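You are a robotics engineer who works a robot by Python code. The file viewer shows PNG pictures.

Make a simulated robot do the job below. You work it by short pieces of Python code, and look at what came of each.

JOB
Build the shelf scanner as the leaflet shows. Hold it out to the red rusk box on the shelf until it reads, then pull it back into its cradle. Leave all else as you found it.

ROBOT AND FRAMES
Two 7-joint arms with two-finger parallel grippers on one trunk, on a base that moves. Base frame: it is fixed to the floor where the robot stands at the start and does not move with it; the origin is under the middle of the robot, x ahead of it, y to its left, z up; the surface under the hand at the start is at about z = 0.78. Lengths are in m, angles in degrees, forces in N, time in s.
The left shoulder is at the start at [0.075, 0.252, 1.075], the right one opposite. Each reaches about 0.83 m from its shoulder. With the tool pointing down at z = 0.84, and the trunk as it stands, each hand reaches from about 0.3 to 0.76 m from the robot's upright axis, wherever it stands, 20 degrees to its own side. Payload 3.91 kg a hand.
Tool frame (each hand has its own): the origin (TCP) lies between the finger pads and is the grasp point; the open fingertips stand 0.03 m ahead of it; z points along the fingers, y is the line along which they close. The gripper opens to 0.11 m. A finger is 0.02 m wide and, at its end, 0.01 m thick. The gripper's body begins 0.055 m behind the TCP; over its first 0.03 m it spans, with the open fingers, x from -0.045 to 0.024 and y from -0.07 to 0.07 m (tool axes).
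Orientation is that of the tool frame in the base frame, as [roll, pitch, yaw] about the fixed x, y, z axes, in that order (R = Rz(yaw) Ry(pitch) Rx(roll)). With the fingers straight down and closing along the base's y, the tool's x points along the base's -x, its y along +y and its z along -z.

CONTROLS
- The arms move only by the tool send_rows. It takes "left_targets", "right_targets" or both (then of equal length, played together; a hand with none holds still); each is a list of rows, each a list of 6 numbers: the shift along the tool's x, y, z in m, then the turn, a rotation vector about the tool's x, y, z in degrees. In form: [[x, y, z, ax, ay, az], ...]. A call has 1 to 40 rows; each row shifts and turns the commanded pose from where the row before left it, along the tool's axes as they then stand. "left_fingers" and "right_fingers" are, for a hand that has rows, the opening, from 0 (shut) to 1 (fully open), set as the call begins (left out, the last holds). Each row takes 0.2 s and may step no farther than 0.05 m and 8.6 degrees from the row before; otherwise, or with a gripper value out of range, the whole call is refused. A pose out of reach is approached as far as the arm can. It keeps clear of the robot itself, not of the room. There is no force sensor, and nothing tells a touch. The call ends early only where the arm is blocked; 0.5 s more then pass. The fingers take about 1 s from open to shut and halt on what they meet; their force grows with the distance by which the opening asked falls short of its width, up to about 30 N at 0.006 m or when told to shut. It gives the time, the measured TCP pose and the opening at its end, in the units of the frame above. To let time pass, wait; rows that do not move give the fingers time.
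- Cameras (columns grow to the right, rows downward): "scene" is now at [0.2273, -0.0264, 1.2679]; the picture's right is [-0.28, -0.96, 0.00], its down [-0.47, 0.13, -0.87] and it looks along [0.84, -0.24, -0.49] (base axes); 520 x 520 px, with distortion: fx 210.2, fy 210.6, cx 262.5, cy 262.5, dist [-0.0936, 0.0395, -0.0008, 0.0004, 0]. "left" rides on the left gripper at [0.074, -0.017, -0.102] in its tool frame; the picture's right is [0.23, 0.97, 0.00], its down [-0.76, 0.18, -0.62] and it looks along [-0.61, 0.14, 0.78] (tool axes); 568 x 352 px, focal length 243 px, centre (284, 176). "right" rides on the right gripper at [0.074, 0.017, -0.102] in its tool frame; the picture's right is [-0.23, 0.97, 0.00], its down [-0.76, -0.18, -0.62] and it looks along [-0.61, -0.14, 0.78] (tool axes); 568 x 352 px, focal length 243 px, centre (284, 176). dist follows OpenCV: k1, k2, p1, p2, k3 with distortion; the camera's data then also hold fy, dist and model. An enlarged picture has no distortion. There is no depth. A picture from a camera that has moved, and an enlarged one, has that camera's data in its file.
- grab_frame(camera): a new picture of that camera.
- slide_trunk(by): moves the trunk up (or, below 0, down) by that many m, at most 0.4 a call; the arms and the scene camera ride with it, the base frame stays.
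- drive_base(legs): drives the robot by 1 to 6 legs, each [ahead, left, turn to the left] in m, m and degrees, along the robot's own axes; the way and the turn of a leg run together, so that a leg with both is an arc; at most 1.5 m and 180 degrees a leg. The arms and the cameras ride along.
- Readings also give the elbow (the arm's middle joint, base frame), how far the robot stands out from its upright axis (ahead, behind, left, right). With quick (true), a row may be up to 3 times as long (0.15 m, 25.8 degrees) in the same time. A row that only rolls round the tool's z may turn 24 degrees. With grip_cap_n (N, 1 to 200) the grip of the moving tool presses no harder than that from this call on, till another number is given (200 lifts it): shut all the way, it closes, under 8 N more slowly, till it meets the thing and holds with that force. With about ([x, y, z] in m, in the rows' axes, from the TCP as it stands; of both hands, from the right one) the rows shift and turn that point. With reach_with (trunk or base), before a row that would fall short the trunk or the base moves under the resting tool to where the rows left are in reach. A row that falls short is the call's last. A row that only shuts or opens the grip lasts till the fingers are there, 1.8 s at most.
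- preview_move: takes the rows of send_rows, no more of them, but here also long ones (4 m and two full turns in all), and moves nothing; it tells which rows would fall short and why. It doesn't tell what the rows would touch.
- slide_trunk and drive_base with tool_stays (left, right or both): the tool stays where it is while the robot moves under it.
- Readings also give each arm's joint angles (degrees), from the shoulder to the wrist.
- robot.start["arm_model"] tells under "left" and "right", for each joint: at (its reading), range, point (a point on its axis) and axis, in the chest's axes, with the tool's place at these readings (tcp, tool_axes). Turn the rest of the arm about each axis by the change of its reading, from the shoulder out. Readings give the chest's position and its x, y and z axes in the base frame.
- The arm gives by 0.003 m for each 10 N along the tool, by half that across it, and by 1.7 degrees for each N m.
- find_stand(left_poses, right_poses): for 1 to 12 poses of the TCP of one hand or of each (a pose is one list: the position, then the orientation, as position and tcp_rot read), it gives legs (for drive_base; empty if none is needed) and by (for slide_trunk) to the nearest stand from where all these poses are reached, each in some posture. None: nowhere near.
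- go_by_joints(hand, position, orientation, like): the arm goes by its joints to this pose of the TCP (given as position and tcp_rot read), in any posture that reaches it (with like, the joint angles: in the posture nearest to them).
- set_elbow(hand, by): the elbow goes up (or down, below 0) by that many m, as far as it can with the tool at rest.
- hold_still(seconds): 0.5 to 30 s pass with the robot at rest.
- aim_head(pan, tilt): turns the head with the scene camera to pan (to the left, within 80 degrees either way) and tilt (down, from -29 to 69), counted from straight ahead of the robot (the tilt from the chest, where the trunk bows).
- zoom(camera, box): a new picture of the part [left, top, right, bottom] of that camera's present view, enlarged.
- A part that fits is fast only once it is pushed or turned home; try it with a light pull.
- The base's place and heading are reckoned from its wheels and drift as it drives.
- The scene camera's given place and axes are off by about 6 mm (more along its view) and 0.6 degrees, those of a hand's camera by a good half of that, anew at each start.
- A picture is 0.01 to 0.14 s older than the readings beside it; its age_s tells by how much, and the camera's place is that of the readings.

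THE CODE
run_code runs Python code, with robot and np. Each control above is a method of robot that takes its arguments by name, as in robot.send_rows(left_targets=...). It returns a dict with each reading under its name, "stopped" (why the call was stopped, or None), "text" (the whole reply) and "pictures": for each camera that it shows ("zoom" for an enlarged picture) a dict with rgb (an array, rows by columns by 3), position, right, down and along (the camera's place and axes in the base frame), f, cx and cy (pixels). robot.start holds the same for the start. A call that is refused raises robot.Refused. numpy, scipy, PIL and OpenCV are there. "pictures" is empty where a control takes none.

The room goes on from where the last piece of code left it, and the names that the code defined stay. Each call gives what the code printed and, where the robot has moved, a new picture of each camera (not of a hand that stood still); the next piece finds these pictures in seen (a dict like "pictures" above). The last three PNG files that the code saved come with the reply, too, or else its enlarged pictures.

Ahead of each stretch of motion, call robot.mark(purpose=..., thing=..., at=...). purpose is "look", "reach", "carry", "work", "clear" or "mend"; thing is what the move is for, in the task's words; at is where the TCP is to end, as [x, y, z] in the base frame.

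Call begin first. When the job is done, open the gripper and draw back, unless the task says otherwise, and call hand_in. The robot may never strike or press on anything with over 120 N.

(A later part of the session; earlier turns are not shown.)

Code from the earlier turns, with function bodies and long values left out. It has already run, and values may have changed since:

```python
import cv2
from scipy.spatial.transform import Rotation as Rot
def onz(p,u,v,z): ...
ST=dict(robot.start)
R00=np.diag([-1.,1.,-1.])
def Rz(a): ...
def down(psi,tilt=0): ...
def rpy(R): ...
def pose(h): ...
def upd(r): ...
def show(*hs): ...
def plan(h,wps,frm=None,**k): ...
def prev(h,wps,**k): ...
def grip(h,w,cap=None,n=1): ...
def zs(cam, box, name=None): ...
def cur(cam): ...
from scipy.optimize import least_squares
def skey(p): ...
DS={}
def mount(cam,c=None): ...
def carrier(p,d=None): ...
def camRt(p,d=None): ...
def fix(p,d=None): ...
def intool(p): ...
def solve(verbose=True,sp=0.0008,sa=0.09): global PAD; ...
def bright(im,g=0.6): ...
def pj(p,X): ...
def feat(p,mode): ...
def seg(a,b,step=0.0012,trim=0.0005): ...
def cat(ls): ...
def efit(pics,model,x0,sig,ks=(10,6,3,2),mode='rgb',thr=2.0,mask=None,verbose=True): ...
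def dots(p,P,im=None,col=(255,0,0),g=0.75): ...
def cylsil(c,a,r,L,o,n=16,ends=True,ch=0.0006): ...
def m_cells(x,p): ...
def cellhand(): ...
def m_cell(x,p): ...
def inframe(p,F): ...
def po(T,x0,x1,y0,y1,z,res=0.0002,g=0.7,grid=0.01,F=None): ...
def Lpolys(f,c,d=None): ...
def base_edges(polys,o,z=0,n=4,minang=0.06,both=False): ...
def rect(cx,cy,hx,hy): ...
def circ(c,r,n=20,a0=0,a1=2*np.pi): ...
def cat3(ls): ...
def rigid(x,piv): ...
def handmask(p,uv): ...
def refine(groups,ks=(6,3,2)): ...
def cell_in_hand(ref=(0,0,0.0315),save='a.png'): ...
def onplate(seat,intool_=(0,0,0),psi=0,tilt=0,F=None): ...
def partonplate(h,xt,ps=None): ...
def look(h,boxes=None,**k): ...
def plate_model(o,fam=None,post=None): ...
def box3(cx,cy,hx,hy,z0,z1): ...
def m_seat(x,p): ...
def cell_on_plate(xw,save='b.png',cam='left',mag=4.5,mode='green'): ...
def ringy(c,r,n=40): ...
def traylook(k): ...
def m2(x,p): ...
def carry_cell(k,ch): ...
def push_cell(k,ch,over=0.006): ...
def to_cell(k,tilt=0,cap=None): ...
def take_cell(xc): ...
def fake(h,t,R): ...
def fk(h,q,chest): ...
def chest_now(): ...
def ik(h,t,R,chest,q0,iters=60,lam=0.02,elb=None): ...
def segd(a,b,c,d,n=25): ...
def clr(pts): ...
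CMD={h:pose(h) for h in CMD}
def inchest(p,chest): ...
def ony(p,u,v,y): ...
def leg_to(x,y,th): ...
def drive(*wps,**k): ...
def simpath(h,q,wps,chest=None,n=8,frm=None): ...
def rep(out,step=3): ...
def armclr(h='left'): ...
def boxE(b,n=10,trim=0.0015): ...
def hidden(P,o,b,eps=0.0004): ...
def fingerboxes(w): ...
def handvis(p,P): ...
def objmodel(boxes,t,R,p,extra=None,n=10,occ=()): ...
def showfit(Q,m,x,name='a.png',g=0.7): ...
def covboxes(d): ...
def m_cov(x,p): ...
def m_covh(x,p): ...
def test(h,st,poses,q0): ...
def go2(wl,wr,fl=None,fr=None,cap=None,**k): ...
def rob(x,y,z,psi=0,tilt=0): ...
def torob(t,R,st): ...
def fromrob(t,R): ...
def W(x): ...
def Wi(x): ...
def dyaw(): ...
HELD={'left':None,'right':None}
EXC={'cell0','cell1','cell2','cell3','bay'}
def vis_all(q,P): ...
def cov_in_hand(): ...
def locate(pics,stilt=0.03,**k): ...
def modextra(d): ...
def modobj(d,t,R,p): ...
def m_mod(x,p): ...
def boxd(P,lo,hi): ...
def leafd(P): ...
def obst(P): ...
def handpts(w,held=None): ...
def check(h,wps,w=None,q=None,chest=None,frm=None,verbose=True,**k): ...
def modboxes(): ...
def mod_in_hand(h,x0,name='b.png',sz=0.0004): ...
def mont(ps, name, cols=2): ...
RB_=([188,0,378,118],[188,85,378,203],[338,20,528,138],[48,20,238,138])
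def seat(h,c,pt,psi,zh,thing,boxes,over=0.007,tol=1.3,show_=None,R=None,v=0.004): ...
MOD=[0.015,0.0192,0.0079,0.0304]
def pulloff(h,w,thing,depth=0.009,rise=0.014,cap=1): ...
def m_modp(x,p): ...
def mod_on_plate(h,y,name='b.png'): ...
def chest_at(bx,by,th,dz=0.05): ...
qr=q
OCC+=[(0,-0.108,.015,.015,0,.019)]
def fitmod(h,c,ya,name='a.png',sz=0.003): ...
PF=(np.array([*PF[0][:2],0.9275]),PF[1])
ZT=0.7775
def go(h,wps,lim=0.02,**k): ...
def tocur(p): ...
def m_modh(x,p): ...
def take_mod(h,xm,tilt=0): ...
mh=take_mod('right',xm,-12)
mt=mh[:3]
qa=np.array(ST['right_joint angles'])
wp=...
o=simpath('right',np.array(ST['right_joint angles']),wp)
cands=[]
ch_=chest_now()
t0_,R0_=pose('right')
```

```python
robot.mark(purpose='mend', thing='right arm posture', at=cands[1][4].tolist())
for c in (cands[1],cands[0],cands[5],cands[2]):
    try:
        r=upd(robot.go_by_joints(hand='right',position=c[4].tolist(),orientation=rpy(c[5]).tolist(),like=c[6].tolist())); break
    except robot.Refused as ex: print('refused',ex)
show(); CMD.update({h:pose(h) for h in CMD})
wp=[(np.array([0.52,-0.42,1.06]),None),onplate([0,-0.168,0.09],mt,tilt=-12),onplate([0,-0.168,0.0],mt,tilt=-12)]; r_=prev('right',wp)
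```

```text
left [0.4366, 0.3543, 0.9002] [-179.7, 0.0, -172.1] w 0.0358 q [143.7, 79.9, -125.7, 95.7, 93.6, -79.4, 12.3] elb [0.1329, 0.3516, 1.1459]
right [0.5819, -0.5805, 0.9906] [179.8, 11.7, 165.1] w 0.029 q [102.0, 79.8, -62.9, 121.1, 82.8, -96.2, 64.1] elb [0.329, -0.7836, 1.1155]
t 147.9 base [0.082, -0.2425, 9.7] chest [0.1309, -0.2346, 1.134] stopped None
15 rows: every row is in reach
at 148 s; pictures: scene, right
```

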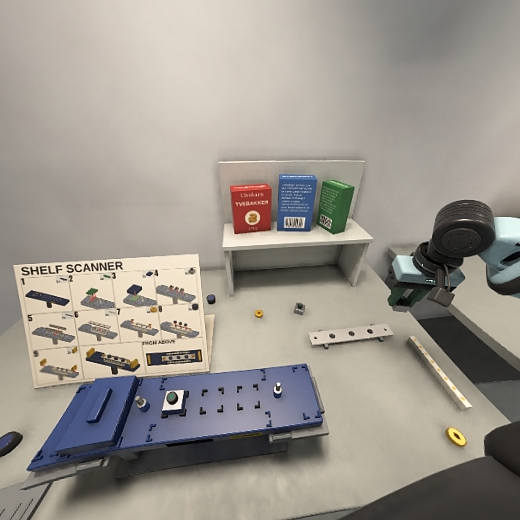

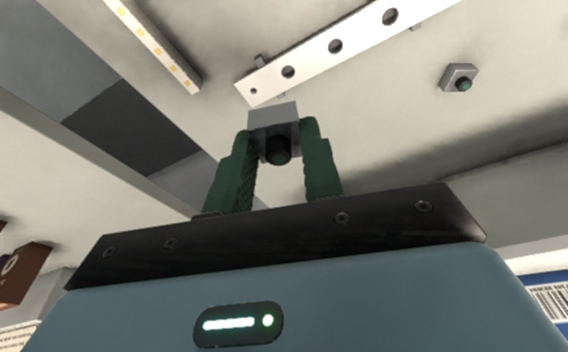

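```python
Hs=[zs('right',b) for b in([210,0,460,155],[70,0,230,99])]
robot.mark(purpose='carry', thing='camera module', at=list(onplate([0,-0.168,0],mt,tilt=-12)[0]))
wp=[(np.array([0.52,-0.42,1.05]),None),onplate([0,-0.168,0.085],mt,tilt=-12),onplate([0,-0.168,0.018],mt,tilt=-12)]
go('right',wp,blend=0.06); show('right')
P,ps=look('right',boxes=RB_,show_=[0,1,2,3],sp=0.004,syaw=0.6,rebase=True); CMD['right']=ps
mh=mod_in_hand('right',mh,sz=0.002); print(partonplate('right',mt,ps),partonplate('right',mh[:3],ps))
```

```text
go right 14 rows -> [ 0.4351 -0.1626  0.9834] err mm [-0.4  0.1 -1.6] deg [-0.19 -0.3  -0.2 ] w 0.029
right [0.4351, -0.1626, 0.9834] [-179.8, 12.3, -179.3] w 0.029 q [125.9, 8.7, -89.9, 118.4, 87.3, -93.2, 118.3] elb [0.5203, -0.4477, 1.1794]
t 151.2 base [0.082, -0.2425, 9.7] chest [0.1296, -0.2348, 1.1391] stopped None
coarse [-0.001  0.001  0.     0.     0.     0.   ]
plate now [0.4347 0.0066 0.9275] yaw 0.75
locate: shift mm [ 0.   0.  -1.2] [ 0.01 -0.    0.  ] TCP on plate [  -1.6 -169.4   54.5] rot [ -0.17 -12.28  -0.09]
efit n 54 med px 0.42 x [ 0.0046 -0.      0.0395  0.0005  0.0006  0.0004]
[   2.01 -169.49   14.97] [   2.29 -169.55   14.89]
at 151 s; pictures: scene, right, a.png, b.png
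```

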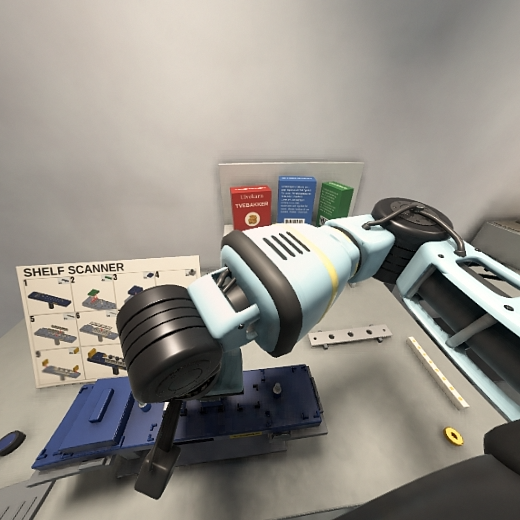

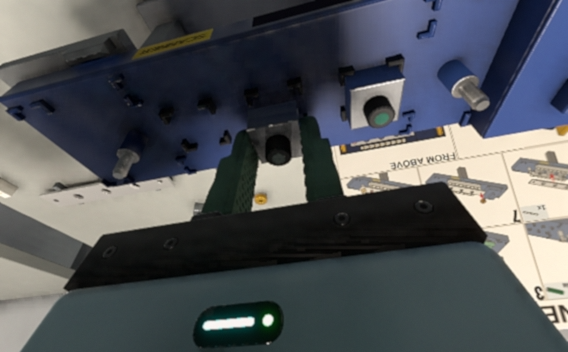

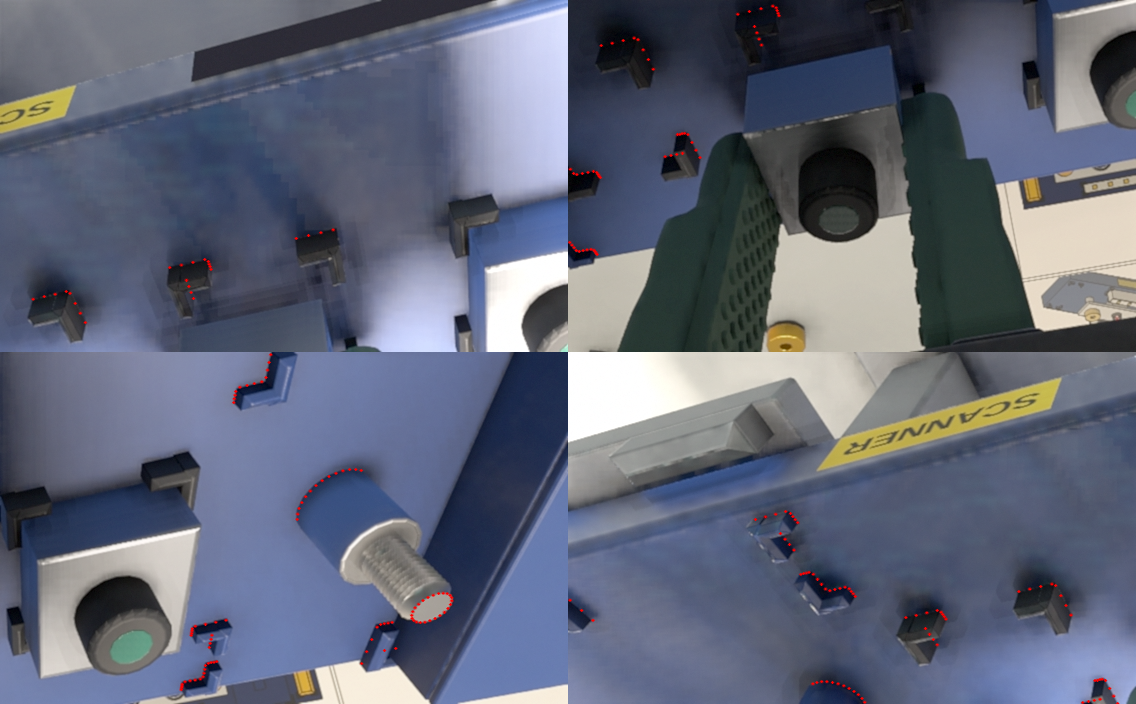

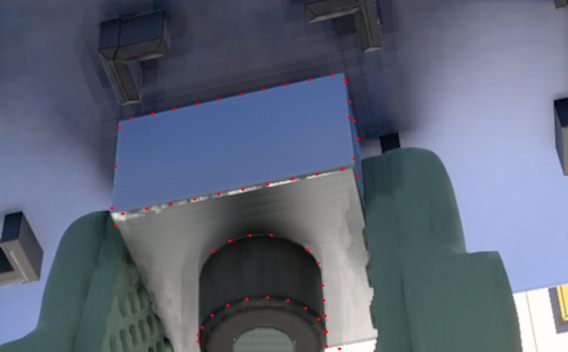

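```python
def seat(h,c,pt,psi,zh,thing,boxes,over=0.007,tol=1.3,show_=None,tilt=0,v=0.004,Rf=None):
    c=np.array(c,float)
    def tg(dz):
        if Rf is None: return onplate(c+[0,0,dz],pt,psi=psi,tilt=tilt)
        R=PF[1]@Rf; return PF[0]+PF[1]@(c+[0,0,dz])-R@np.array(pt),R
    if zh is not None:
        go(h,[tg(zh)],v=0.006)
        P,ps=look(h,boxes=boxes); CMD[h]=ps
    e=partonplate(h,pt)-c*1000; print('over the seat',e)
    if np.abs(e[:2]).max()>tol: print('NOT pushed'); return None
    robot.mark(purpose='work', thing=thing, at=list(tg(0)[0]))
    go(h,[tg(e[2]/1000-0.0012),tg(-over)],v=v,blend=0.001,post=1)
    P,ps=look(h,boxes=boxes,show_=show_); print('pushed to',partonplate(h,pt,ps)-c*1000); return ps
mt=mh[:3]
ps=seat('right',[0,-0.168,0],mt,0,0.0105,'camera module',RB_,tilt=-12,over=0.008)
x=mod_on_plate('right',-0.168)
```

```text
go right 1 rows -> [ 0.4343 -0.1598  0.9777] err mm [1.  1.6 0.1] deg [-0.19 -0.3  -0.1 ] w 0.029
locate: shift mm [-0.8 -1.   0.1] [ 0.   -0.   -0.09] TCP on plate [  -3.4 -167.5   50.3] rot [ -0.1  -12.24  -0.1 ]
over the seat [ 0.49  0.42 10.72]
go right 7 rows -> [ 0.434  -0.1601  0.968 ] err mm [0.7 1.3 8.9] deg [ 0.1  -0.2  -0.13] w 0.029
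locate: shift mm [-0.7 -0.5 -0.8] [ 0.   -0.    0.04] TCP on plate [  -4.2 -168.1   39.7] rot [  0.09 -12.18  -0.13]
pushed to [-0.37 -0.09  0.11]
efit n 61 med px 0.48 x [ 0.     -0.1682 -0.0005  0.0002  0.0002 -0.0104]
at 153 s; pictures: scene, right, b.png
```

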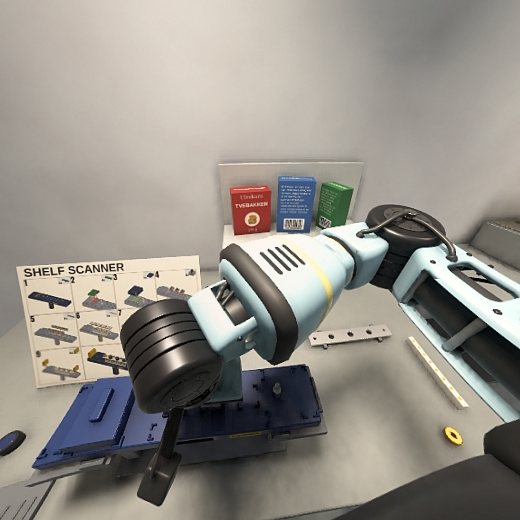

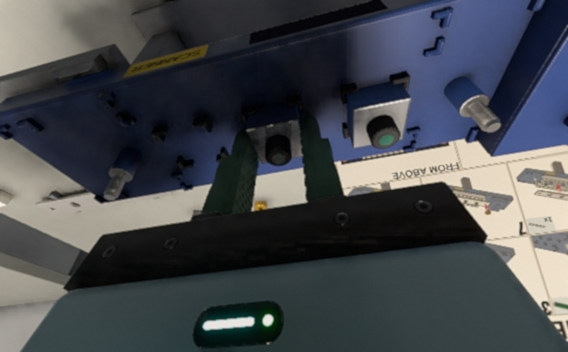

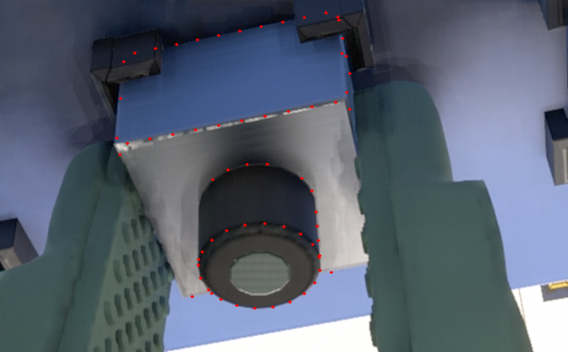

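```python
def unload(h,d):
    t,R=CMD[h]; go(h,[(t+[0,0,d],None)],v=0.012); HELD[h]=None
unload('right',0.008); EXC.add('mod1'); OCC+=[(0,-0.168,.015,.015,0,.019)]
M1w=np.array([0.748,-0.4003,ZT]); t,R=CMD['right']
wp=[(t+[0,0,0.085],None),(M1w+[-0.10,0.03,0.22],down(-22,-4)),(M1w+[-0.008,0,0.13],down(-29.4)),(M1w+[0,0,0.085],None)]; b=check('right',wp,w=0.045,blend=0.06)
robot.mark(purpose='reach', thing='camera module', at=list(M1w+[0,0,0.0425]))
go('right',wp,f=0.043,pre=2,blend=0.06)
xm=fitmod('right',M1w,-29.4)
mh=take_mod('right',xm); mt=mh[:3]
```

```text
go right 1 rows -> [ 0.4342 -0.16    0.9683] err mm [0.9 1.4 1.2] deg [-0.2  0.2 -0.1] w 0.029
right ik err 0.000 end q [110  33 -91  67  86 -83  73] | hand-scanner 0.000, hand-shelf 0.026, arm-shelf 0.027, hand-table 0.050
go right 17 rows -> [ 0.7481 -0.3971  0.8617] err mm [ 0.1  3.2 -0.8] deg [-0.2   0.46  0.2 ] w 0.0431
efit n 101 med px 0.67 x [ 0.7484 -0.4004  0.777  -0.5206  0.015   0.0192  0.0079  0.0304]
yaw -29.827875652241687 part-hand [  0.1  -3.3 -84.3]
go right 4 rows -> [ 0.7489 -0.3998  0.8191] err mm [0.5 0.6 0.1] deg [-0.05 -0.09  0.23] w 0.0431
grip right 0.0289 [0.7485, -0.4001, 0.8187] None
efit n 57 med px 0.62 x [ 0.0012 -0.0002  0.0402  0.0003  0.0005 -0.0008]
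at 160 s; pictures: scene, right, a.png, b.png
```

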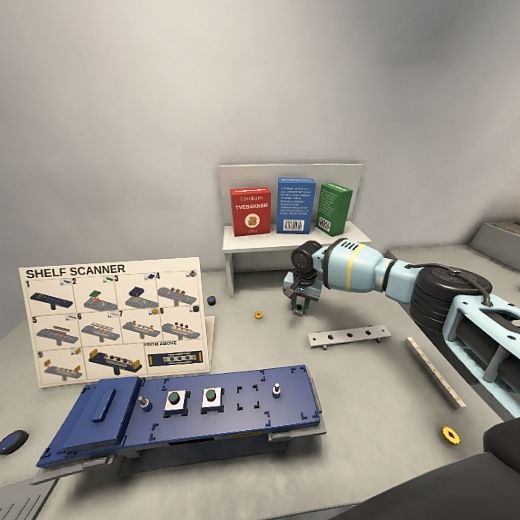

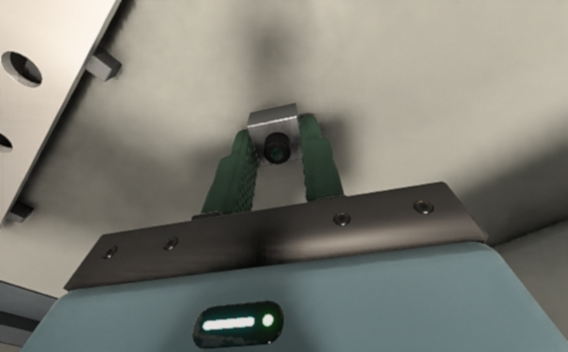

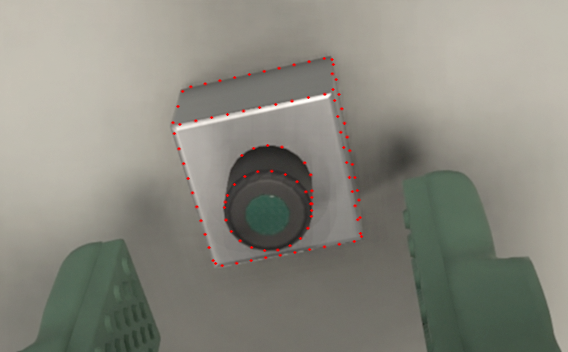

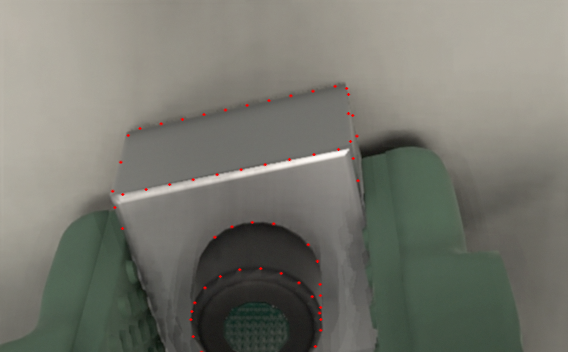

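```python
robot.mark(purpose='carry', thing='camera module', at=list(onplate([0,-0.228,0],mt)[0]))
c0=CMD['right'][0]
wp=[(c0+[-0.01,0,0.08],None),(c0+[-0.12,0.04,0.21],down(-20)),onplate([0,-0.228,0.085],mt),onplate([0,-0.228,0.019],mt)]; b=check('right',wp,blend=0.06)
go('right',wp,blend=0.06)
P,ps=look('right',boxes=RB_,sp=0.004); CMD['right']=ps
mh=mod_in_hand('right',mh,sz=0.002); mt=mh[:3]; print(partonplate('right',mt))
ps=seat('right',[0,-0.228,0],mt,0,0.0105,'camera module',RB_,over=0.008,show_=[1,2])
x=mod_on_plate('right',-0.228)
```

```text
right ik err 0.000 end q [120  21 -85 122  96 -93 110] | hand-scanner 0.000, hand-table 0.023, hand-shelf 0.028, arm-shelf 0.029
go right 15 rows -> [ 0.4391 -0.2219  0.9857] err mm [ 0.2 -0.7 -1. ] deg [ 0.1  -0.2  -0.25] w 0.0289
coarse [0. 0. 0. 0. 0. 0.]
locate: shift mm [0. 0. 0.] [-0.  0.  0.] TCP on plate [   1.6 -229.1   58.3] rot [ 0.17 -0.23 -0.16]
efit n 57 med px 0.51 x [ 0.0016 -0.0001  0.0393  0.001   0.0006 -0.0015]
[   0.09 -229.05   19.01]
go right 3 rows -> [ 0.4399 -0.2225  0.9779] err mm [ 0.5 -1.2  0.6] deg [ 0.1  -0.1  -0.25] w 0.0289
locate: shift mm [-0.1  0.1 -0.8] [0.23 0.   0.07] TCP on plate [   1.7 -228.5   49.6] rot [ 0.37 -0.11 -0.14]
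over the seat [ 0.14 -0.31 10.3 ]
go right 7 rows -> [ 0.4398 -0.2221  0.9677] err mm [ 0.4 -0.8  8.9] deg [-0.   -0.    0.25] w 0.0289
locate: shift mm [ 0.4  0.  -1. ] [ 0. -0. -0.] TCP on plate [   1.6 -227.9   38.9] rot [-0.03  0.03  0.28]
pushed to [-0.08  0.   -0.38]
efit n 70 med px 0.82 x [ 0.     -0.228  -0.0007 -0.0003 -0.      0.0016]
at 165 s; pictures: scene, right, a.png, b.png
```

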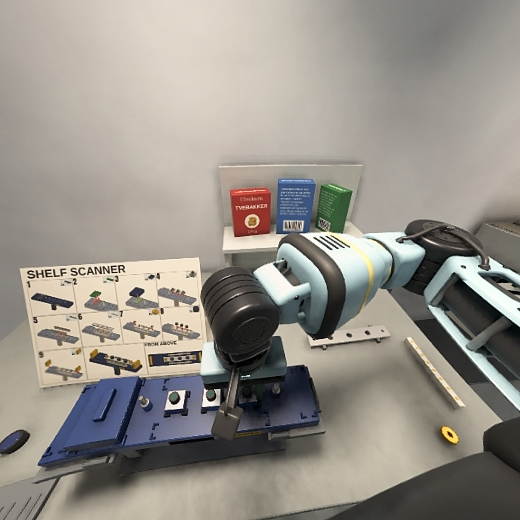

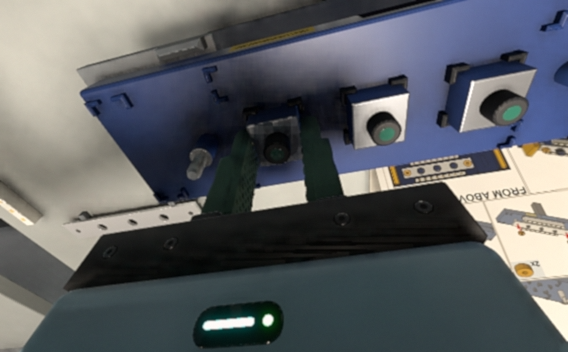

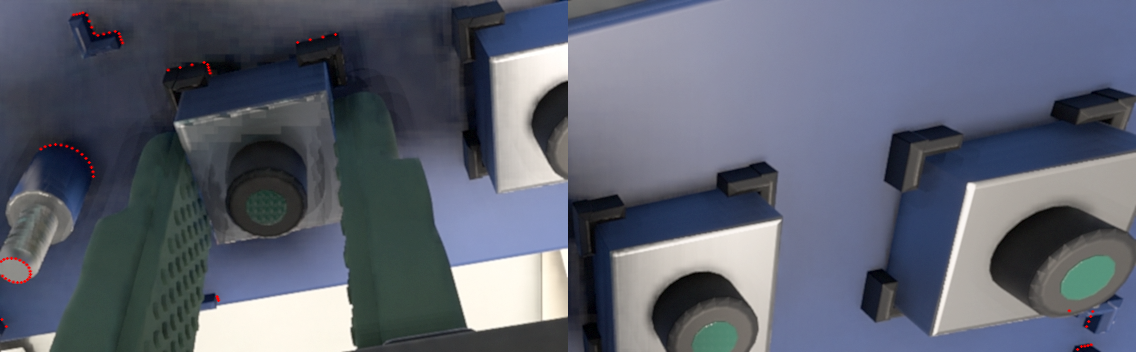

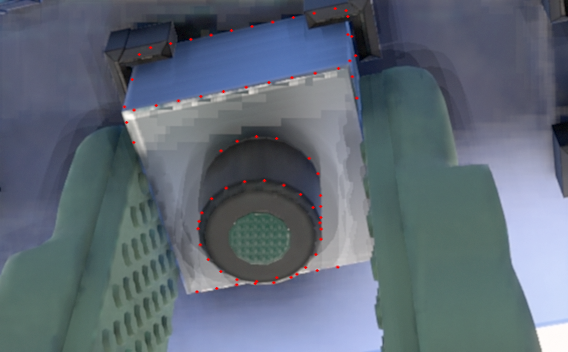

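```python
BAR=[0.09,0.007,0.014]
LEDS=[(i-3.5)*0.0211 for i in range(8)]
def barobj(d,t,R,p,n=24): return objmodel([(0,0,d[0],d[1],0,d[2])],t,R,p,n=n)
def m_bar(x,p): return barobj(x[4:7],x[:3],Rz(np.degrees(x[3])),p)
Lb=[zs('left',b) for b in([200,0,380,112],[190,90,350,189])]; Q=[fix(p) for p in Lb]
ql=fix(cur('left')); print([onz(ql,u,v,ZT+0.014) for u,v in((260,176),(299,19))])
Rb_=[fix(p) for p in Hs]; print([onz(Rb_[1],u,v,ZT+0.014) for u,v in((430,325),)])
Sb=zs('scene',[385,320,485,420]); sb=fix(Sb)
mont([bright(p['rgb'],0.8) for p in Lb+[Hs[1],Sb]],'a.png')
```

```text
[array([0.5332, 0.363 , 0.7915]), array([0.3832, 0.346 , 0.7915])]
[array([ 0.5958, -0.7099,  0.7915])]
at 165 s; pictures: a.png
```

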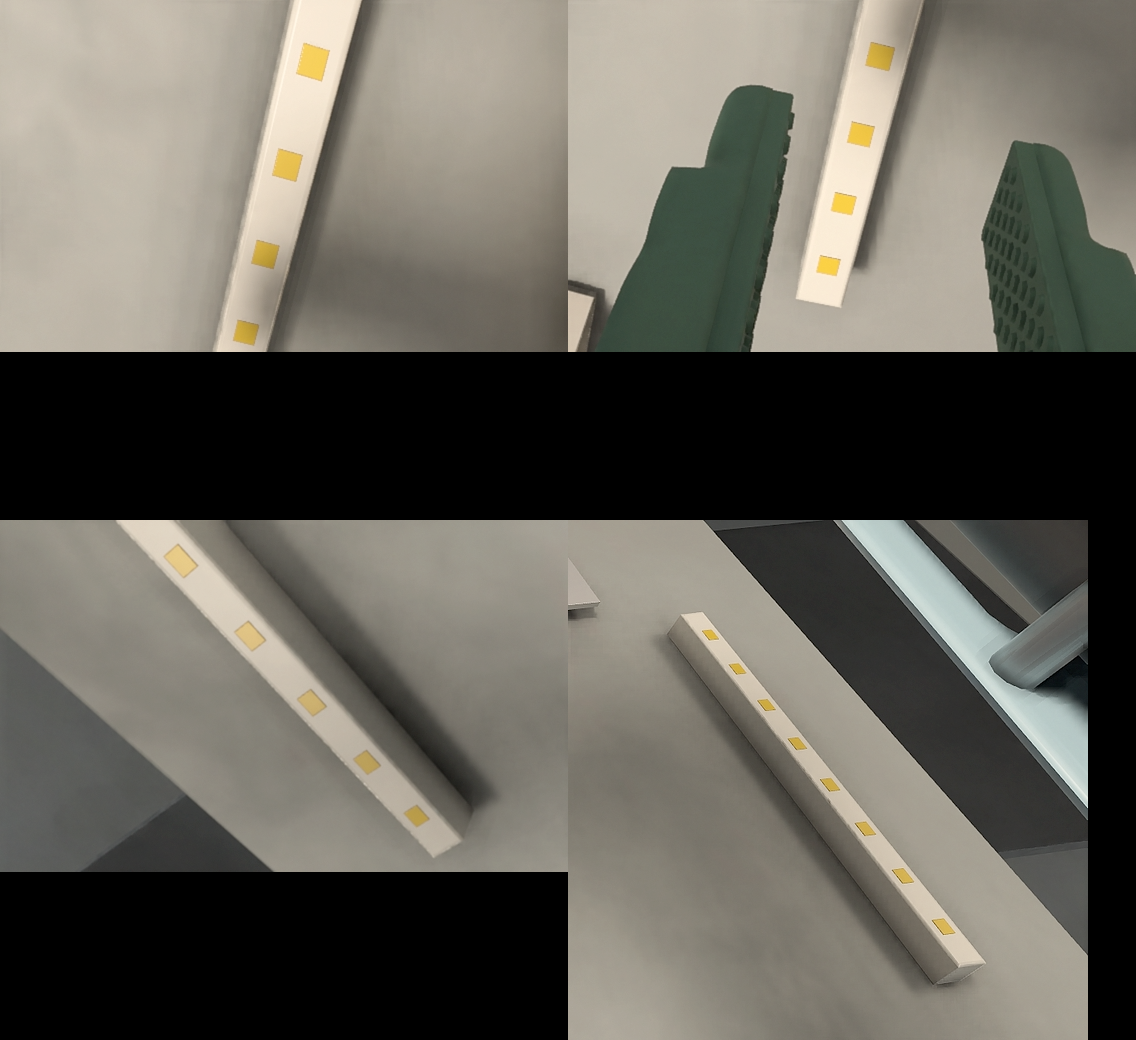

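```python
def blobs(p,minA=40):
    im=cv2.GaussianBlur(p['rgb'].astype(np.float32),(0,0),1); s=(im[...,0]-im[...,2])/(im.sum(-1)+20)
    n,lab,st,ce=cv2.connectedComponentsWithStats((s>0.17).astype(np.uint8)); H,Wd=s.shape
    return [ce[i] for i in range(1,n) if minA<st[i,4]<6000 and st[i,0]>0 and st[i,1]>0 and st[i,0]+st[i,2]<Wd and st[i,1]+st[i,3]<H]
a,b=onz(sb,125,94,ZT+0.014),onz(sb,404,445,ZT+0.014); c=(a+b)/2; ya=np.arctan2(*(a-b)[[1,0]]); print(a,b,np.degrees(ya))
xb=efit([sb],m_bar,[c[0],c[1],ZT,ya]+BAR,[.003,.003,.0001,.02,.001,.0005,.002],ks=(6,4,2),thr=1.0)
L=np.array([onz(sb,u,v,ZT+xb[6]) for u,v in blobs(sb)]); s=np.sort((L-xb[:3])@Rz(np.degrees(xb[3]))[:,0]); print(s*1000,np.diff(s).mean(),s.mean())
for Qs in(Q,Rb_[1:]):
    L=np.array([onz(q,u,v,ZT+xb[6]) for q in Qs for u,v in blobs(q)]); print(L[np.argsort(L[:,0])][:,:2].round(4).tolist())
showfit([sb],m_bar,xb)
```

```text
[ 0.6027 -0.7061  0.7915] [ 0.4214 -0.7079  0.7915] 0.5619318372495977
efit n 168 med px 0.29 x [ 0.5124 -0.7065  0.7775  0.0147  0.0909  0.0068  0.0145]
[-75.6595 -53.955  -32.2589 -10.5224  11.1647  32.8829  54.7191  76.2565] 0.021702289526313458 0.0003284320288581277
[[0.3835, 0.3462], [0.4057, 0.3487], [0.4279, 0.3513], [0.4501, 0.3539], [0.4501, 0.3539], [0.4724, 0.3564], [0.4946, 0.359], [0.5168, 0.3616]]
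[[0.4963, -0.7069], [0.5184, -0.7066], [0.5406, -0.7063], [0.5627, -0.706], [0.5848, -0.7057]]
at 165 s; pictures: a.png
```

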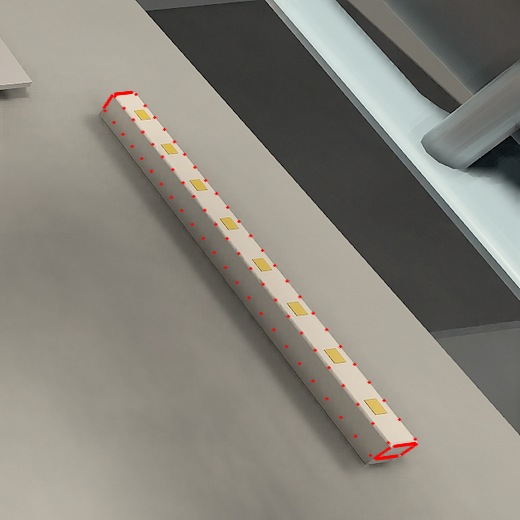

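```python
a,b=onz(sb,125,94,ZT+0.022),onz(sb,404,445,ZT+0.022); c=(a+b)/2
xb=efit([sb],m_bar,[c[0],c[1],ZT,ya,0.09,0.007,0.022],[.003,.003,.0001,.02,.001,.0005,.002],ks=(4,3,2),thr=0.5)
L=np.array([onz(sb,u,v,ZT+xb[6]) for u,v in blobs(sb)]); s=np.sort((L-xb[:3])@Rz(np.degrees(xb[3]))[:,0]); print(np.diff(s).mean(),s.mean())
showfit([sb],m_bar,xb)
PITCH=0.15/7; BAR=[0.09,0.007,0.022]; LEDS=(np.arange(8)-3.5)*PITCH
def ledfit(Qs,x0,sig,Rb=np.eye(3)):
    """x: bottom centre, rotation vector on top of Rb"""
    x0=np.array(x0,float); x=x0.copy(); obs=[(q,np.array(blobs(q))) for q in Qs]; obs=[o for o in obs if len(o[1])]
    Lp=np.c_[LEDS,np.zeros(8),np.full(8,BAR[2])]
    def pts(x): return Lp@(Rot.from_rotvec(x[3:]).as_matrix()@Rb).T+x[:3]
    for it in range(2):
        asg=[np.argmin(np.linalg.norm(b[:,None]-pj(q,pts(x))[None],axis=2),1) for q,b in obs]
        def res(x): return np.concatenate([((pj(q,pts(x))[a]-b)/0.5).ravel() for (q,b),a in zip(obs,asg)]+[(x-x0)/sig])
        s=least_squares(res,x,x_scale=sig,loss='soft_l1'); x=s.x
    print('ledfit',[a.tolist() for a in asg],'px',(np.abs(s.fun[:-6])*0.5).max().round(2),x[:3].round(4),np.degrees(x[3:]).round(2)); return x
xl=ledfit(Q,[0.439,0.3526,ZT,0,0,0],[.004,.004,.003,1e-4,1e-4,.05],Rz(6.6))
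xr=ledfit(Rb_[1:],[0.509,-0.7065,ZT,0,0,0],[.004,.004,.003,1e-4,1e-4,.05],Rz(0.8))
```

```text
efit n 168 med px 0.20 x [ 0.51   -0.7016  0.7775  0.0138  0.09    0.0068  0.0199]
0.02147944672236567 0.00035092057470657856
ledfit [[1, 2, 3, 4], [4, 5, 6, 7]] px 0.09 [0.436  0.3516 0.7788] [ 0.   -0.   -0.04]
ledfit [[3, 4, 5, 6, 7]] px 0.15 [ 0.507  -0.7012  0.7793] [-0.   -0.    0.01]
at 165 s; pictures: a.png
```

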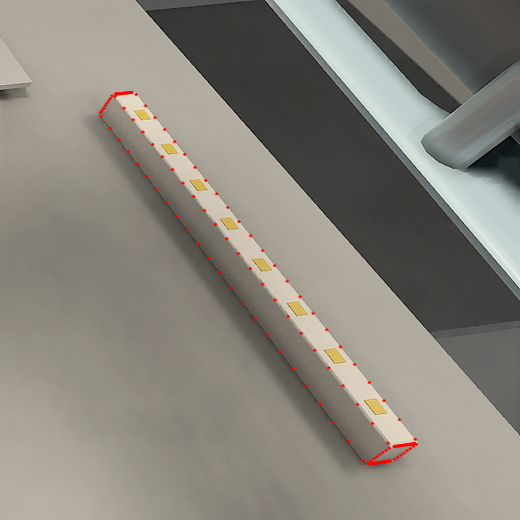

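```python
PITCH=0.0215; BAR=[0.09,0.007,0.020]; LEDS=(np.arange(8)-3.5)*PITCH
xl=ledfit(Q,[0.436,0.3516,ZT,0,0,0],[.004,.004,.003,1e-4,1e-4,.05],Rz(6.56)); xr=ledfit(Rb_[1:],[0.507,-0.7012,ZT,0,0,0],[.004,.004,.003,1e-4,1e-4,.05],Rz(0.8))
bt=np.array([-0.03,0,0.040])
gr=np.array([xr[0],xr[1],ZT])-down(0.8)@bt
t,R=CMD['right']
w1=[(t+[0,0,0.09],None),(np.array([0.47,-0.48,1.02]),None),(gr+[0,0,0.12],down(0.8)),(gr+[0,0,0.045],None)]
w2=[(gr,None),(gr+[0,0,0.1],None),(np.array([0.47,-0.52,1.03]),down(50)),onplate([0.036,-0.168,0.08],bt,psi=90),onplate([0.036,-0.168,0.0],bt,psi=90)]
rows,_=plan('right',w1+w2,frm=CMD['right'],v=0.049,w=8.5,ease=False,blend=0.03); print(len(rows)); print(robot.preview_move(right_targets=rows[:40])['text'])
rep(simpath('right',np.array(ST['right_joint angles']),w1+w2),4)
```

```text
ledfit [[1, 2, 3, 4], [4, 5, 6, 7]] px 0.09 [0.4362 0.3517 0.7801] [ 0. -0.  0.]
ledfit [[3, 4, 5, 6, 7]] px 0.15 [ 0.507  -0.7018  0.7804] [ 0.   -0.    0.01]
30
every row is in reach
[ 0.446 -0.274  1.043] e0.000 clr 0.364 [126  30 -80 126 105 -97 106] elb [ 0.505 -0.573  1.188]
[ 0.459 -0.39   1.03 ] e0.000 clr 0.415 [123  54 -78 136 104 -99  92] elb [ 0.445 -0.693  1.166]
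[ 0.471 -0.505  1.011] e0.000 clr 0.487 [119  78 -78 137 101 -99  69] elb [ 0.34  -0.779  1.147]
[ 0.474 -0.615  0.97 ] e0.000 clr 0.569 [114  96 -82 132  93 -93  44] elb [ 0.237 -0.812  1.141]
[ 0.477 -0.702  0.904] e0.000 clr 0.638 [108 104 -91 121  87 -81  27] elb [ 0.194 -0.816  1.143]
[ 0.477 -0.702  0.871] e0.000 clr 0.636 [106 102 -95 120  84 -75  27] elb [ 0.202 -0.816  1.142]
[ 0.474 -0.636  0.958] e0.000 clr 0.586 [113  99 -84 130  92 -91  22] elb [ 0.222 -0.814  1.141]
[ 0.471 -0.536  1.019] e0.000 clr 0.515 [ 119   83  -77  136  102 -101   18] elb [ 0.311 -0.792  1.146]
[ 0.471 -0.42   1.035] e0.000 clr 0.432 [ 121   60  -76  135  104 -101   24] elb [ 0.423 -0.718  1.16 ]
[ 0.472 -0.303  1.042] e0.000 clr 0.359 [ 123   36  -78  125  103 -100   23] elb [ 0.496 -0.605  1.172]
[ 0.473 -0.194  1.026] e0.000 clr 0.305 [121  17 -81 111  98 -98  14] elb [ 0.52  -0.495  1.168]
[ 0.473 -0.191  0.968] e0.000 clr 0.276 [116  17 -86 112  91 -94  14] elb [ 0.522 -0.495  1.136]
at 165 s; pictures: scene
```

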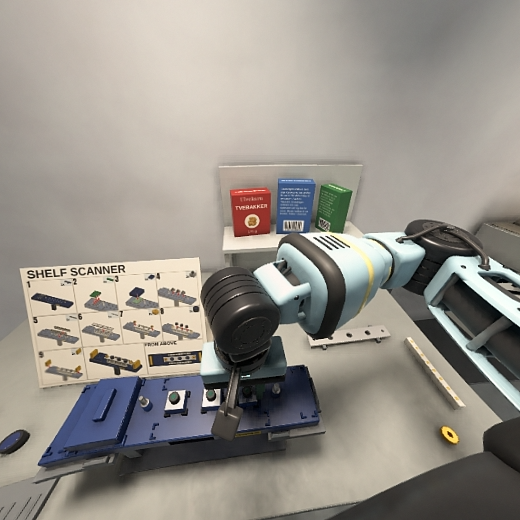

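```python
unload('right',0.008); EXC.add('mod2'); OCC+=[(0,-0.228,.015,.015,0,.019)]
t,R=CMD['right']; w1[0]=(t+[0,0,0.09],None)
CMD['left']=carrier(Lb[0]); gl=np.array([xl[0],xl[1],0.779])-down(6.56)@bt
robot.mark(purpose='reach', thing='light bars', at=list(gr))
grip('right',0.038)
go2([(gl+[0,0,0.03],down(6.56)),(gl,None)],w1,blend=0.06); show('right')
Pr=[zs('right',b) for b in([190,0,370,112],[210,80,370,179])]; xr=ledfit([fix(p) for p in Pr],xr,[.004,.004,.003,1e-4,1e-4,.05],Rz(0.8)); CMD['right']=carrier(Pr[0]); print(CMD['right'][0])
Pl=[zs('left',b) for b in([200,0,380,112],[190,80,370,192])]; x=ledfit([intool(p) for p in Pl],list(bt)+[0,0,0],[.004,.004,.003,.002,.002,.05],R00)
mont([bright(p['rgb'],0.8) for p in Pr+Pl],'a.png')
```

```text
go right 1 rows -> [ 0.4398 -0.2218  0.9679] err mm [ 0.4 -0.5  1.1] deg [-0.2   0.3   0.15] w 0.0289
grip right 0.0378 [0.4394, -0.2218, 0.968] None
go2 left 18 rows -> [0.4052 0.3486 0.8182] err [-1.2  0.4 -0.8] w 0.0358
go2 right 18 rows -> [ 0.4788 -0.7025  0.867 ] err [ 1.8 -0.3  4.5] w 0.0378
right [0.4788, -0.7025, 0.867] [-179.8, -0.3, -179.1] w 0.0378 q [103.4, 102.5, -92.2, 120.4, 84.3, -75.0, 27.3] elb [0.2036, -0.8129, 1.141]
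t 170.6 base [0.082, -0.2425, 9.7] chest [0.1315, -0.2351, 1.1387] stopped None
ledfit [[0, 1], [2, 3, 4, 5]] px 0.18 [ 0.5069 -0.7013  0.7815] [ 0.   -0.   -0.15]
[ 0.4784 -0.7022  0.8669]
ledfit [[0], [1, 2, 3]] px 0.18 [-0.0297  0.0001  0.0374] [ 0.   -0.01 -0.13]
at 171 s; pictures: scene, right, left, a.png
```

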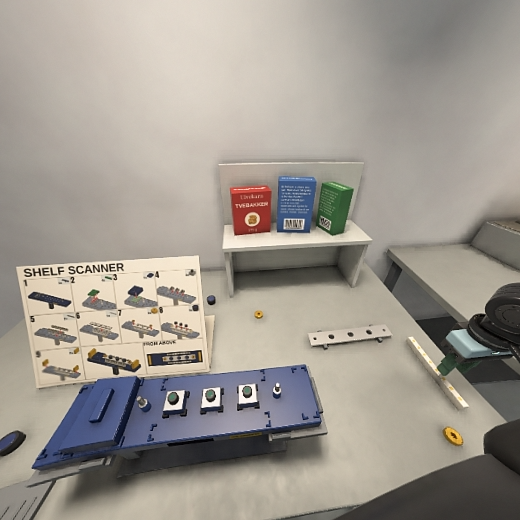

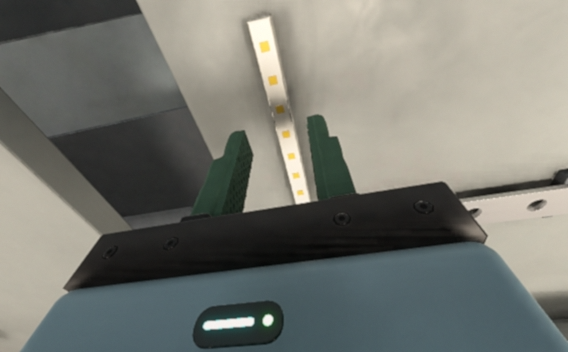

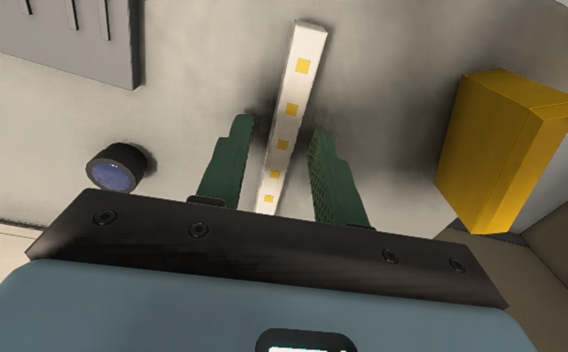

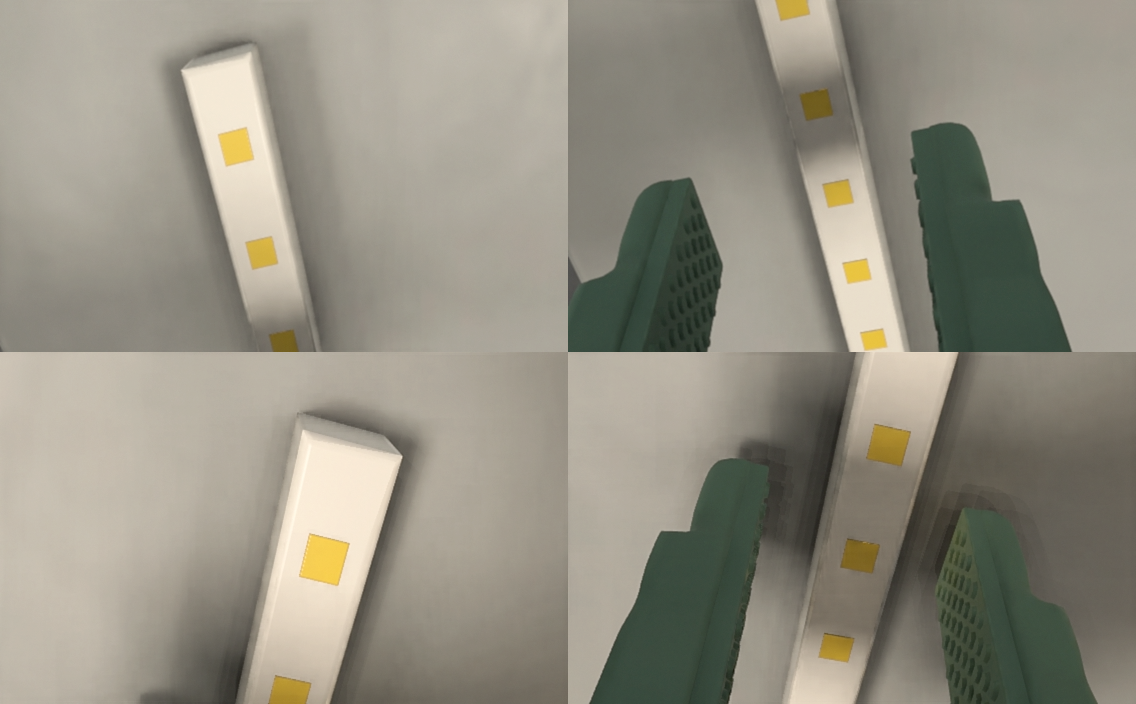

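```python
ya=0.8+np.degrees(xr[5]); gr=np.array([xr[0],xr[1],0.779])-down(ya)@bt
go('right',[(gr,down(ya))],v=0.02)
r=upd(robot.send_rows(left_targets=[[0]*6],right_targets=[[0]*6],left_fingers=0,right_fingers=0)); print(ST['left_grip_width'],ST['right_grip_width'])
def bar_in_hand(h,x0,sr=0.004,free=False):
    P=[zs(h,b) for b in(([200,0,380,112],[190,100,370,212]) if h=='left' else ([188,0,368,112],[198,100,378,212]))]; Q=[intool(p) for p in P]
    x=ledfit(Q,x0,[.004,.004,.003,.001,sr,.02],R00)
    if free:
        R=Rot.from_rotvec(x[3:]).as_matrix()@R00; top=x[:3]+R@[0,0,BAR[2]]
        def m(d,p): return barobj(d,top-R@[0,0,d[2]],R,p,n=30)
        d=efit(Q,m,BAR,[.001,.0005,.003],ks=(6,4,2),thr=0.5); showfit(Q,m,d,'a.png' if h=='left' else 'b.png')
    HELD[h]=([(0,0,BAR[0],BAR[1],0,BAR[2])],x[:3],R00); return x
bl=bar_in_hand('left',x,free=True); br=bar_in_hand('right',list(bt)+[0,0,0],free=True)
```

```text
go right 4 rows -> [ 0.4764 -0.7012  0.8179] err mm [-0.5  0.5 -1.1] deg [-0.2   0.3   0.25] w 0.0378
0.0128 0.0132
ledfit [[0], [1, 2, 2, 3, 4]] px 34.88 [-0.0299  0.0006  0.0374] [ 0.   -0.06 -0.58]
efit n 112 med px 0.37 x [0.0902 0.0069 0.0198]
ledfit [[0], [1, 2, 3]] px 3.22 [-0.03   -0.0007  0.0369] [-0.   0.   0.7]
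efit n 111 med px 0.36 x [0.0903 0.0069 0.0195]
at 173 s; pictures: scene, right, left, a.png, b.png
```

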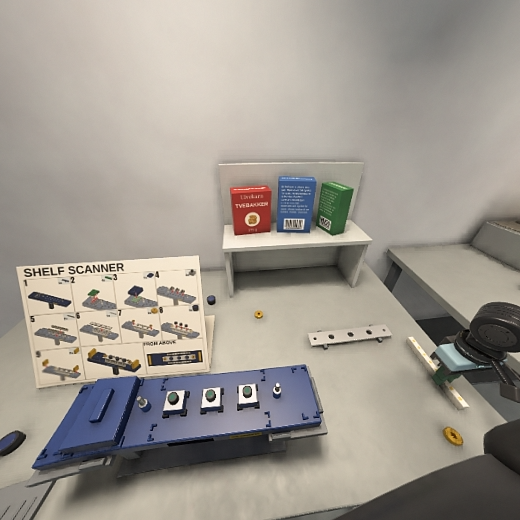

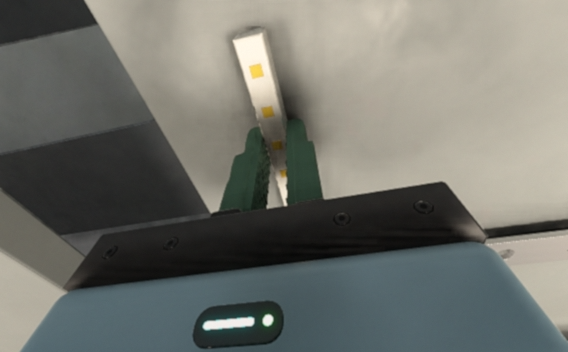

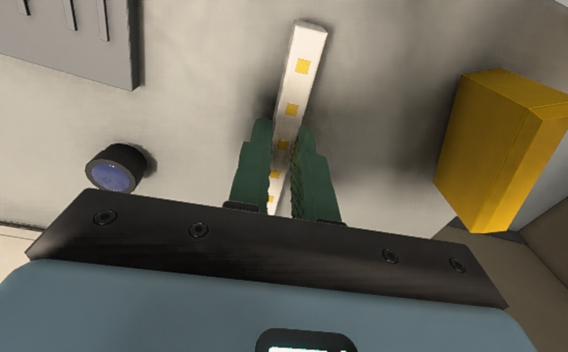

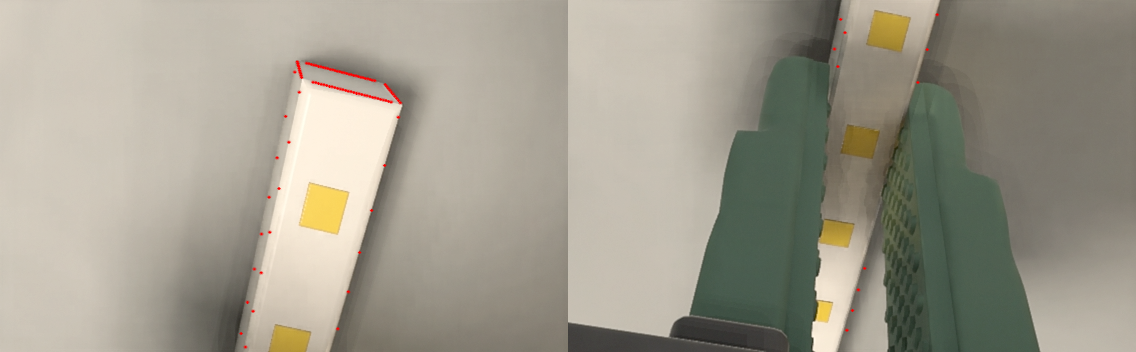

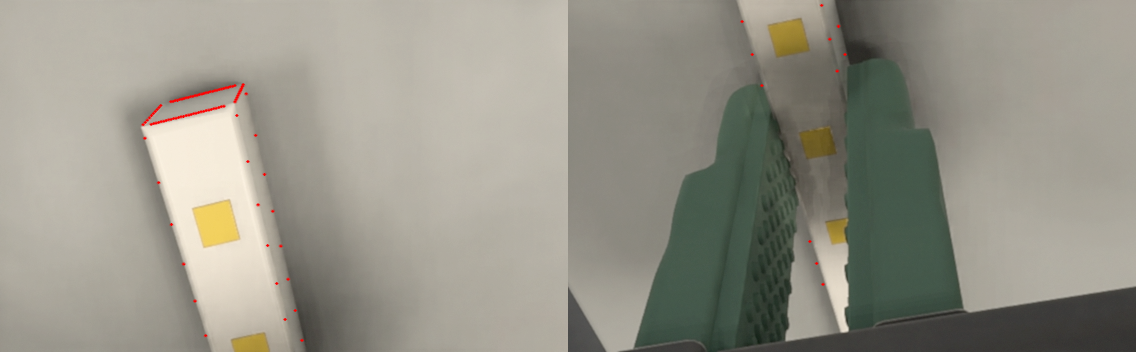

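```python
_blobs=blobs
def bar_in_hand(h,x0,sr=0.004):
    P=[zs(h,b) for b in(([200,0,380,112],[200,50,380,162]) if h=='left' else ([188,0,368,112],[188,50,368,162]))]; Q=[intool(p) for p in P]
    x=ledfit(Q,x0,[.004,.004,.003,.001,sr,.02],R00); HELD[h]=([(0,0,BAR[0],BAR[1],0,BAR[2])],x[:3],R00); return x
bl=bar_in_hand('left',bl); br=bar_in_hand('right',br); bt=br[:3]
robot.mark(purpose='carry', thing='light bar', at=list(onplate([0.036,-0.168,0],bt,psi=90)[0]))
c0=CMD['right'][0]
wp=[(c0+[0,0,0.1],None),(np.array([0.47,-0.52,1.035]),down(45)),onplate([0.036,-0.168,0.085],bt,psi=90),onplate([0.036,-0.168,0.024],bt,psi=90)]; b=check('right',wp,blend=0.05)
go('right',wp,blend=0.05); show('right')
def mods_model(o):
    L=[plate_model(o)]
    for y in(-0.108,-0.168,-0.228):
        if 'modtop' not in EXC:
            P,T=boxE((0,y,MOD[0],MOD[0],0,MOD[1]),8); L.append((P,T,P[:,2]>0.005))
    return cat3(L)
RB2=([188,0,378,118],[188,85,378,203],[338,0,528,118],[48,0,238,118])
P,ps=look('right',boxes=RB2,show_=[0,1,2,3],sp=0.004); CMD['right']=ps
br=bar_in_hand('right',br); print(partonplate('right',br[:3]))
```

```text
ledfit [[0], [0, 1, 2]] px 0.16 [-0.0299  0.0002  0.0375] [ 0.   -0.05 -0.25]
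ledfit [[0], [0, 1, 2]] px 0.15 [-0.0299 -0.0003  0.0368] [-0.    0.02  0.33]
right ik err 0.000 end q [116  17 -80 112  93 -99  15] | hand-scanner 0.000, hand-table 0.027
go right 19 rows -> [ 0.4734 -0.1912  0.9861] err mm [ 0.3 -0.3 -2.2] deg [-0.4  -0.11  0.15] w 0.0132
right [0.4734, -0.1912, 0.9861] [-179.9, -0.4, -89.1] w 0.0132 q [118.2, 16.7, -84.1, 111.9, 93.5, -95.7, 14.2] elb [0.5235, -0.491, 1.146]
t 176.8 base [0.082, -0.2425, 9.7] chest [0.1292, -0.2367, 1.1444] stopped None
coarse [0.009 0.005 0.    0.    0.    0.   ]
locate: shift mm [-8.7 -4.9  0.2] [-0.   -0.   -0.01] TCP on plate [  26.4 -203.1   58.6] rot [-0.07  0.43 90.05]
ledfit [[0], [0, 1, 2]] px 0.15 [-0.03   -0.0003  0.0369] [-0.    0.02  0.26]
[  26.77 -173.31   21.51]
at 177 s; pictures: scene, right, a.png
```

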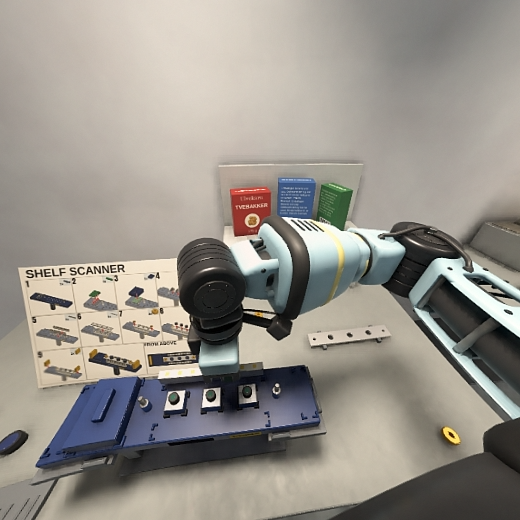

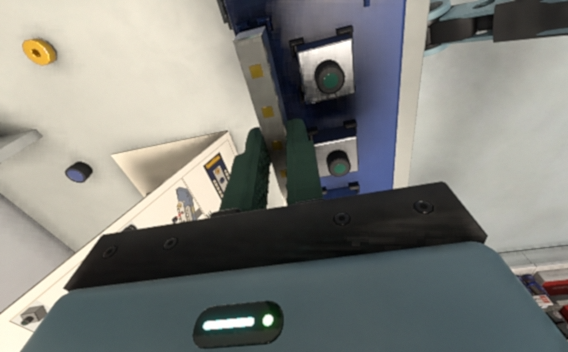

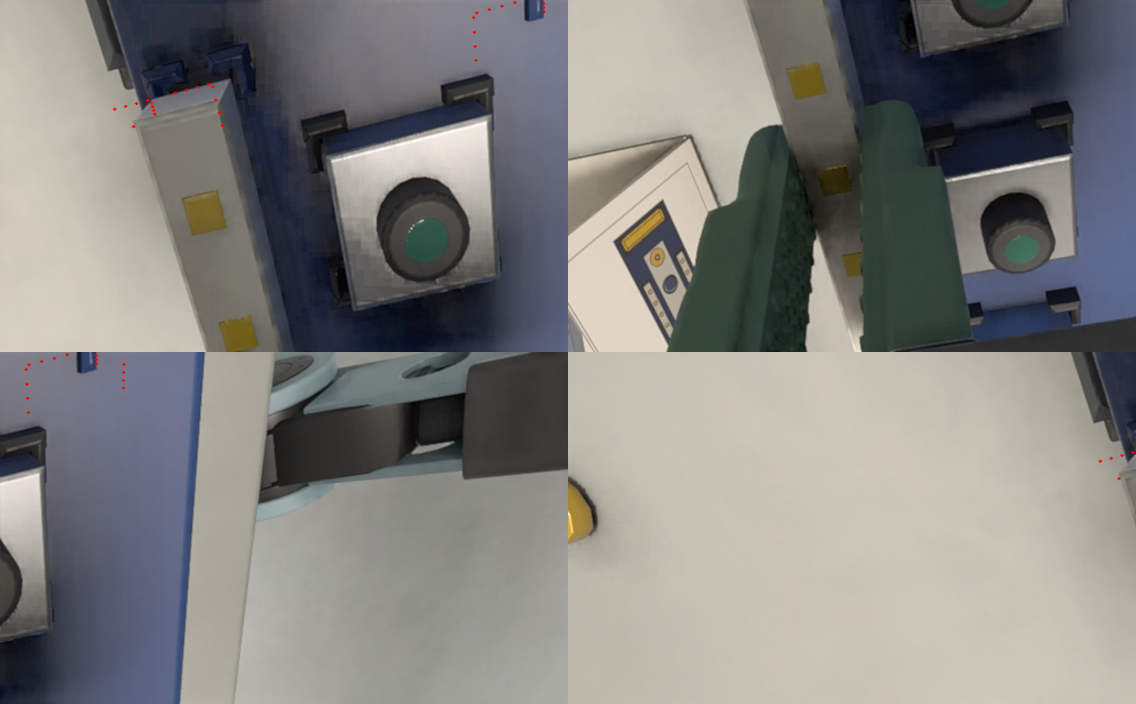

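```python
_pm=plate_model
EXC-={'mod0','mod1','mod2'}
PLT=[0.0488,-0.3432,0.0712]
EXTRA=[]
def plate_model(o,fam=None,post=None):
    L=[_pm(o,fam,post)]
    for y in(-0.108,-0.168,-0.228):
        if 'modtop' not in EXC:
            P,T=boxE((0,y,MOD[0],MOD[0],0,MOD[1]),8); k=P[:,2]>MOD[1]-1e-5; L.append((P[k],T[k]))
        if 'disc' not in EXC: L.append(circ([0,y,MOD[3]],0.004,16))
    for s in(1,-1): L.append(seg([s*PLT[0],PLT[1],-0.0006],[s*PLT[0],PLT[2],-0.0006],step=70,trim=0.005))
    for y in PLT[1:]: L.append(seg([-PLT[0],y,-0.0006],[PLT[0],y,-0.0006],step=16,trim=0.005))
    return cat3(L+[f(o) for f in EXTRA])
OCC+=[(0,y,.0075,.0075,.019,.030) for y in(-0.108,-0.168,-0.228)]
DS.pop(skey(P[0])); ps=locate(P,show_=[0,1],sp=0.002); CMD['right']=ps; print(partonplate('right',br[:3]))
```

```text
locate: shift mm [-0.2  0.1 -0.6] [ 0. -0. -0.] TCP on plate [  35.  -198.2   57.8] rot [-0.07  0.43 90.06]
[  35.32 -168.41   20.64]
at 177 s; pictures: a.png
```

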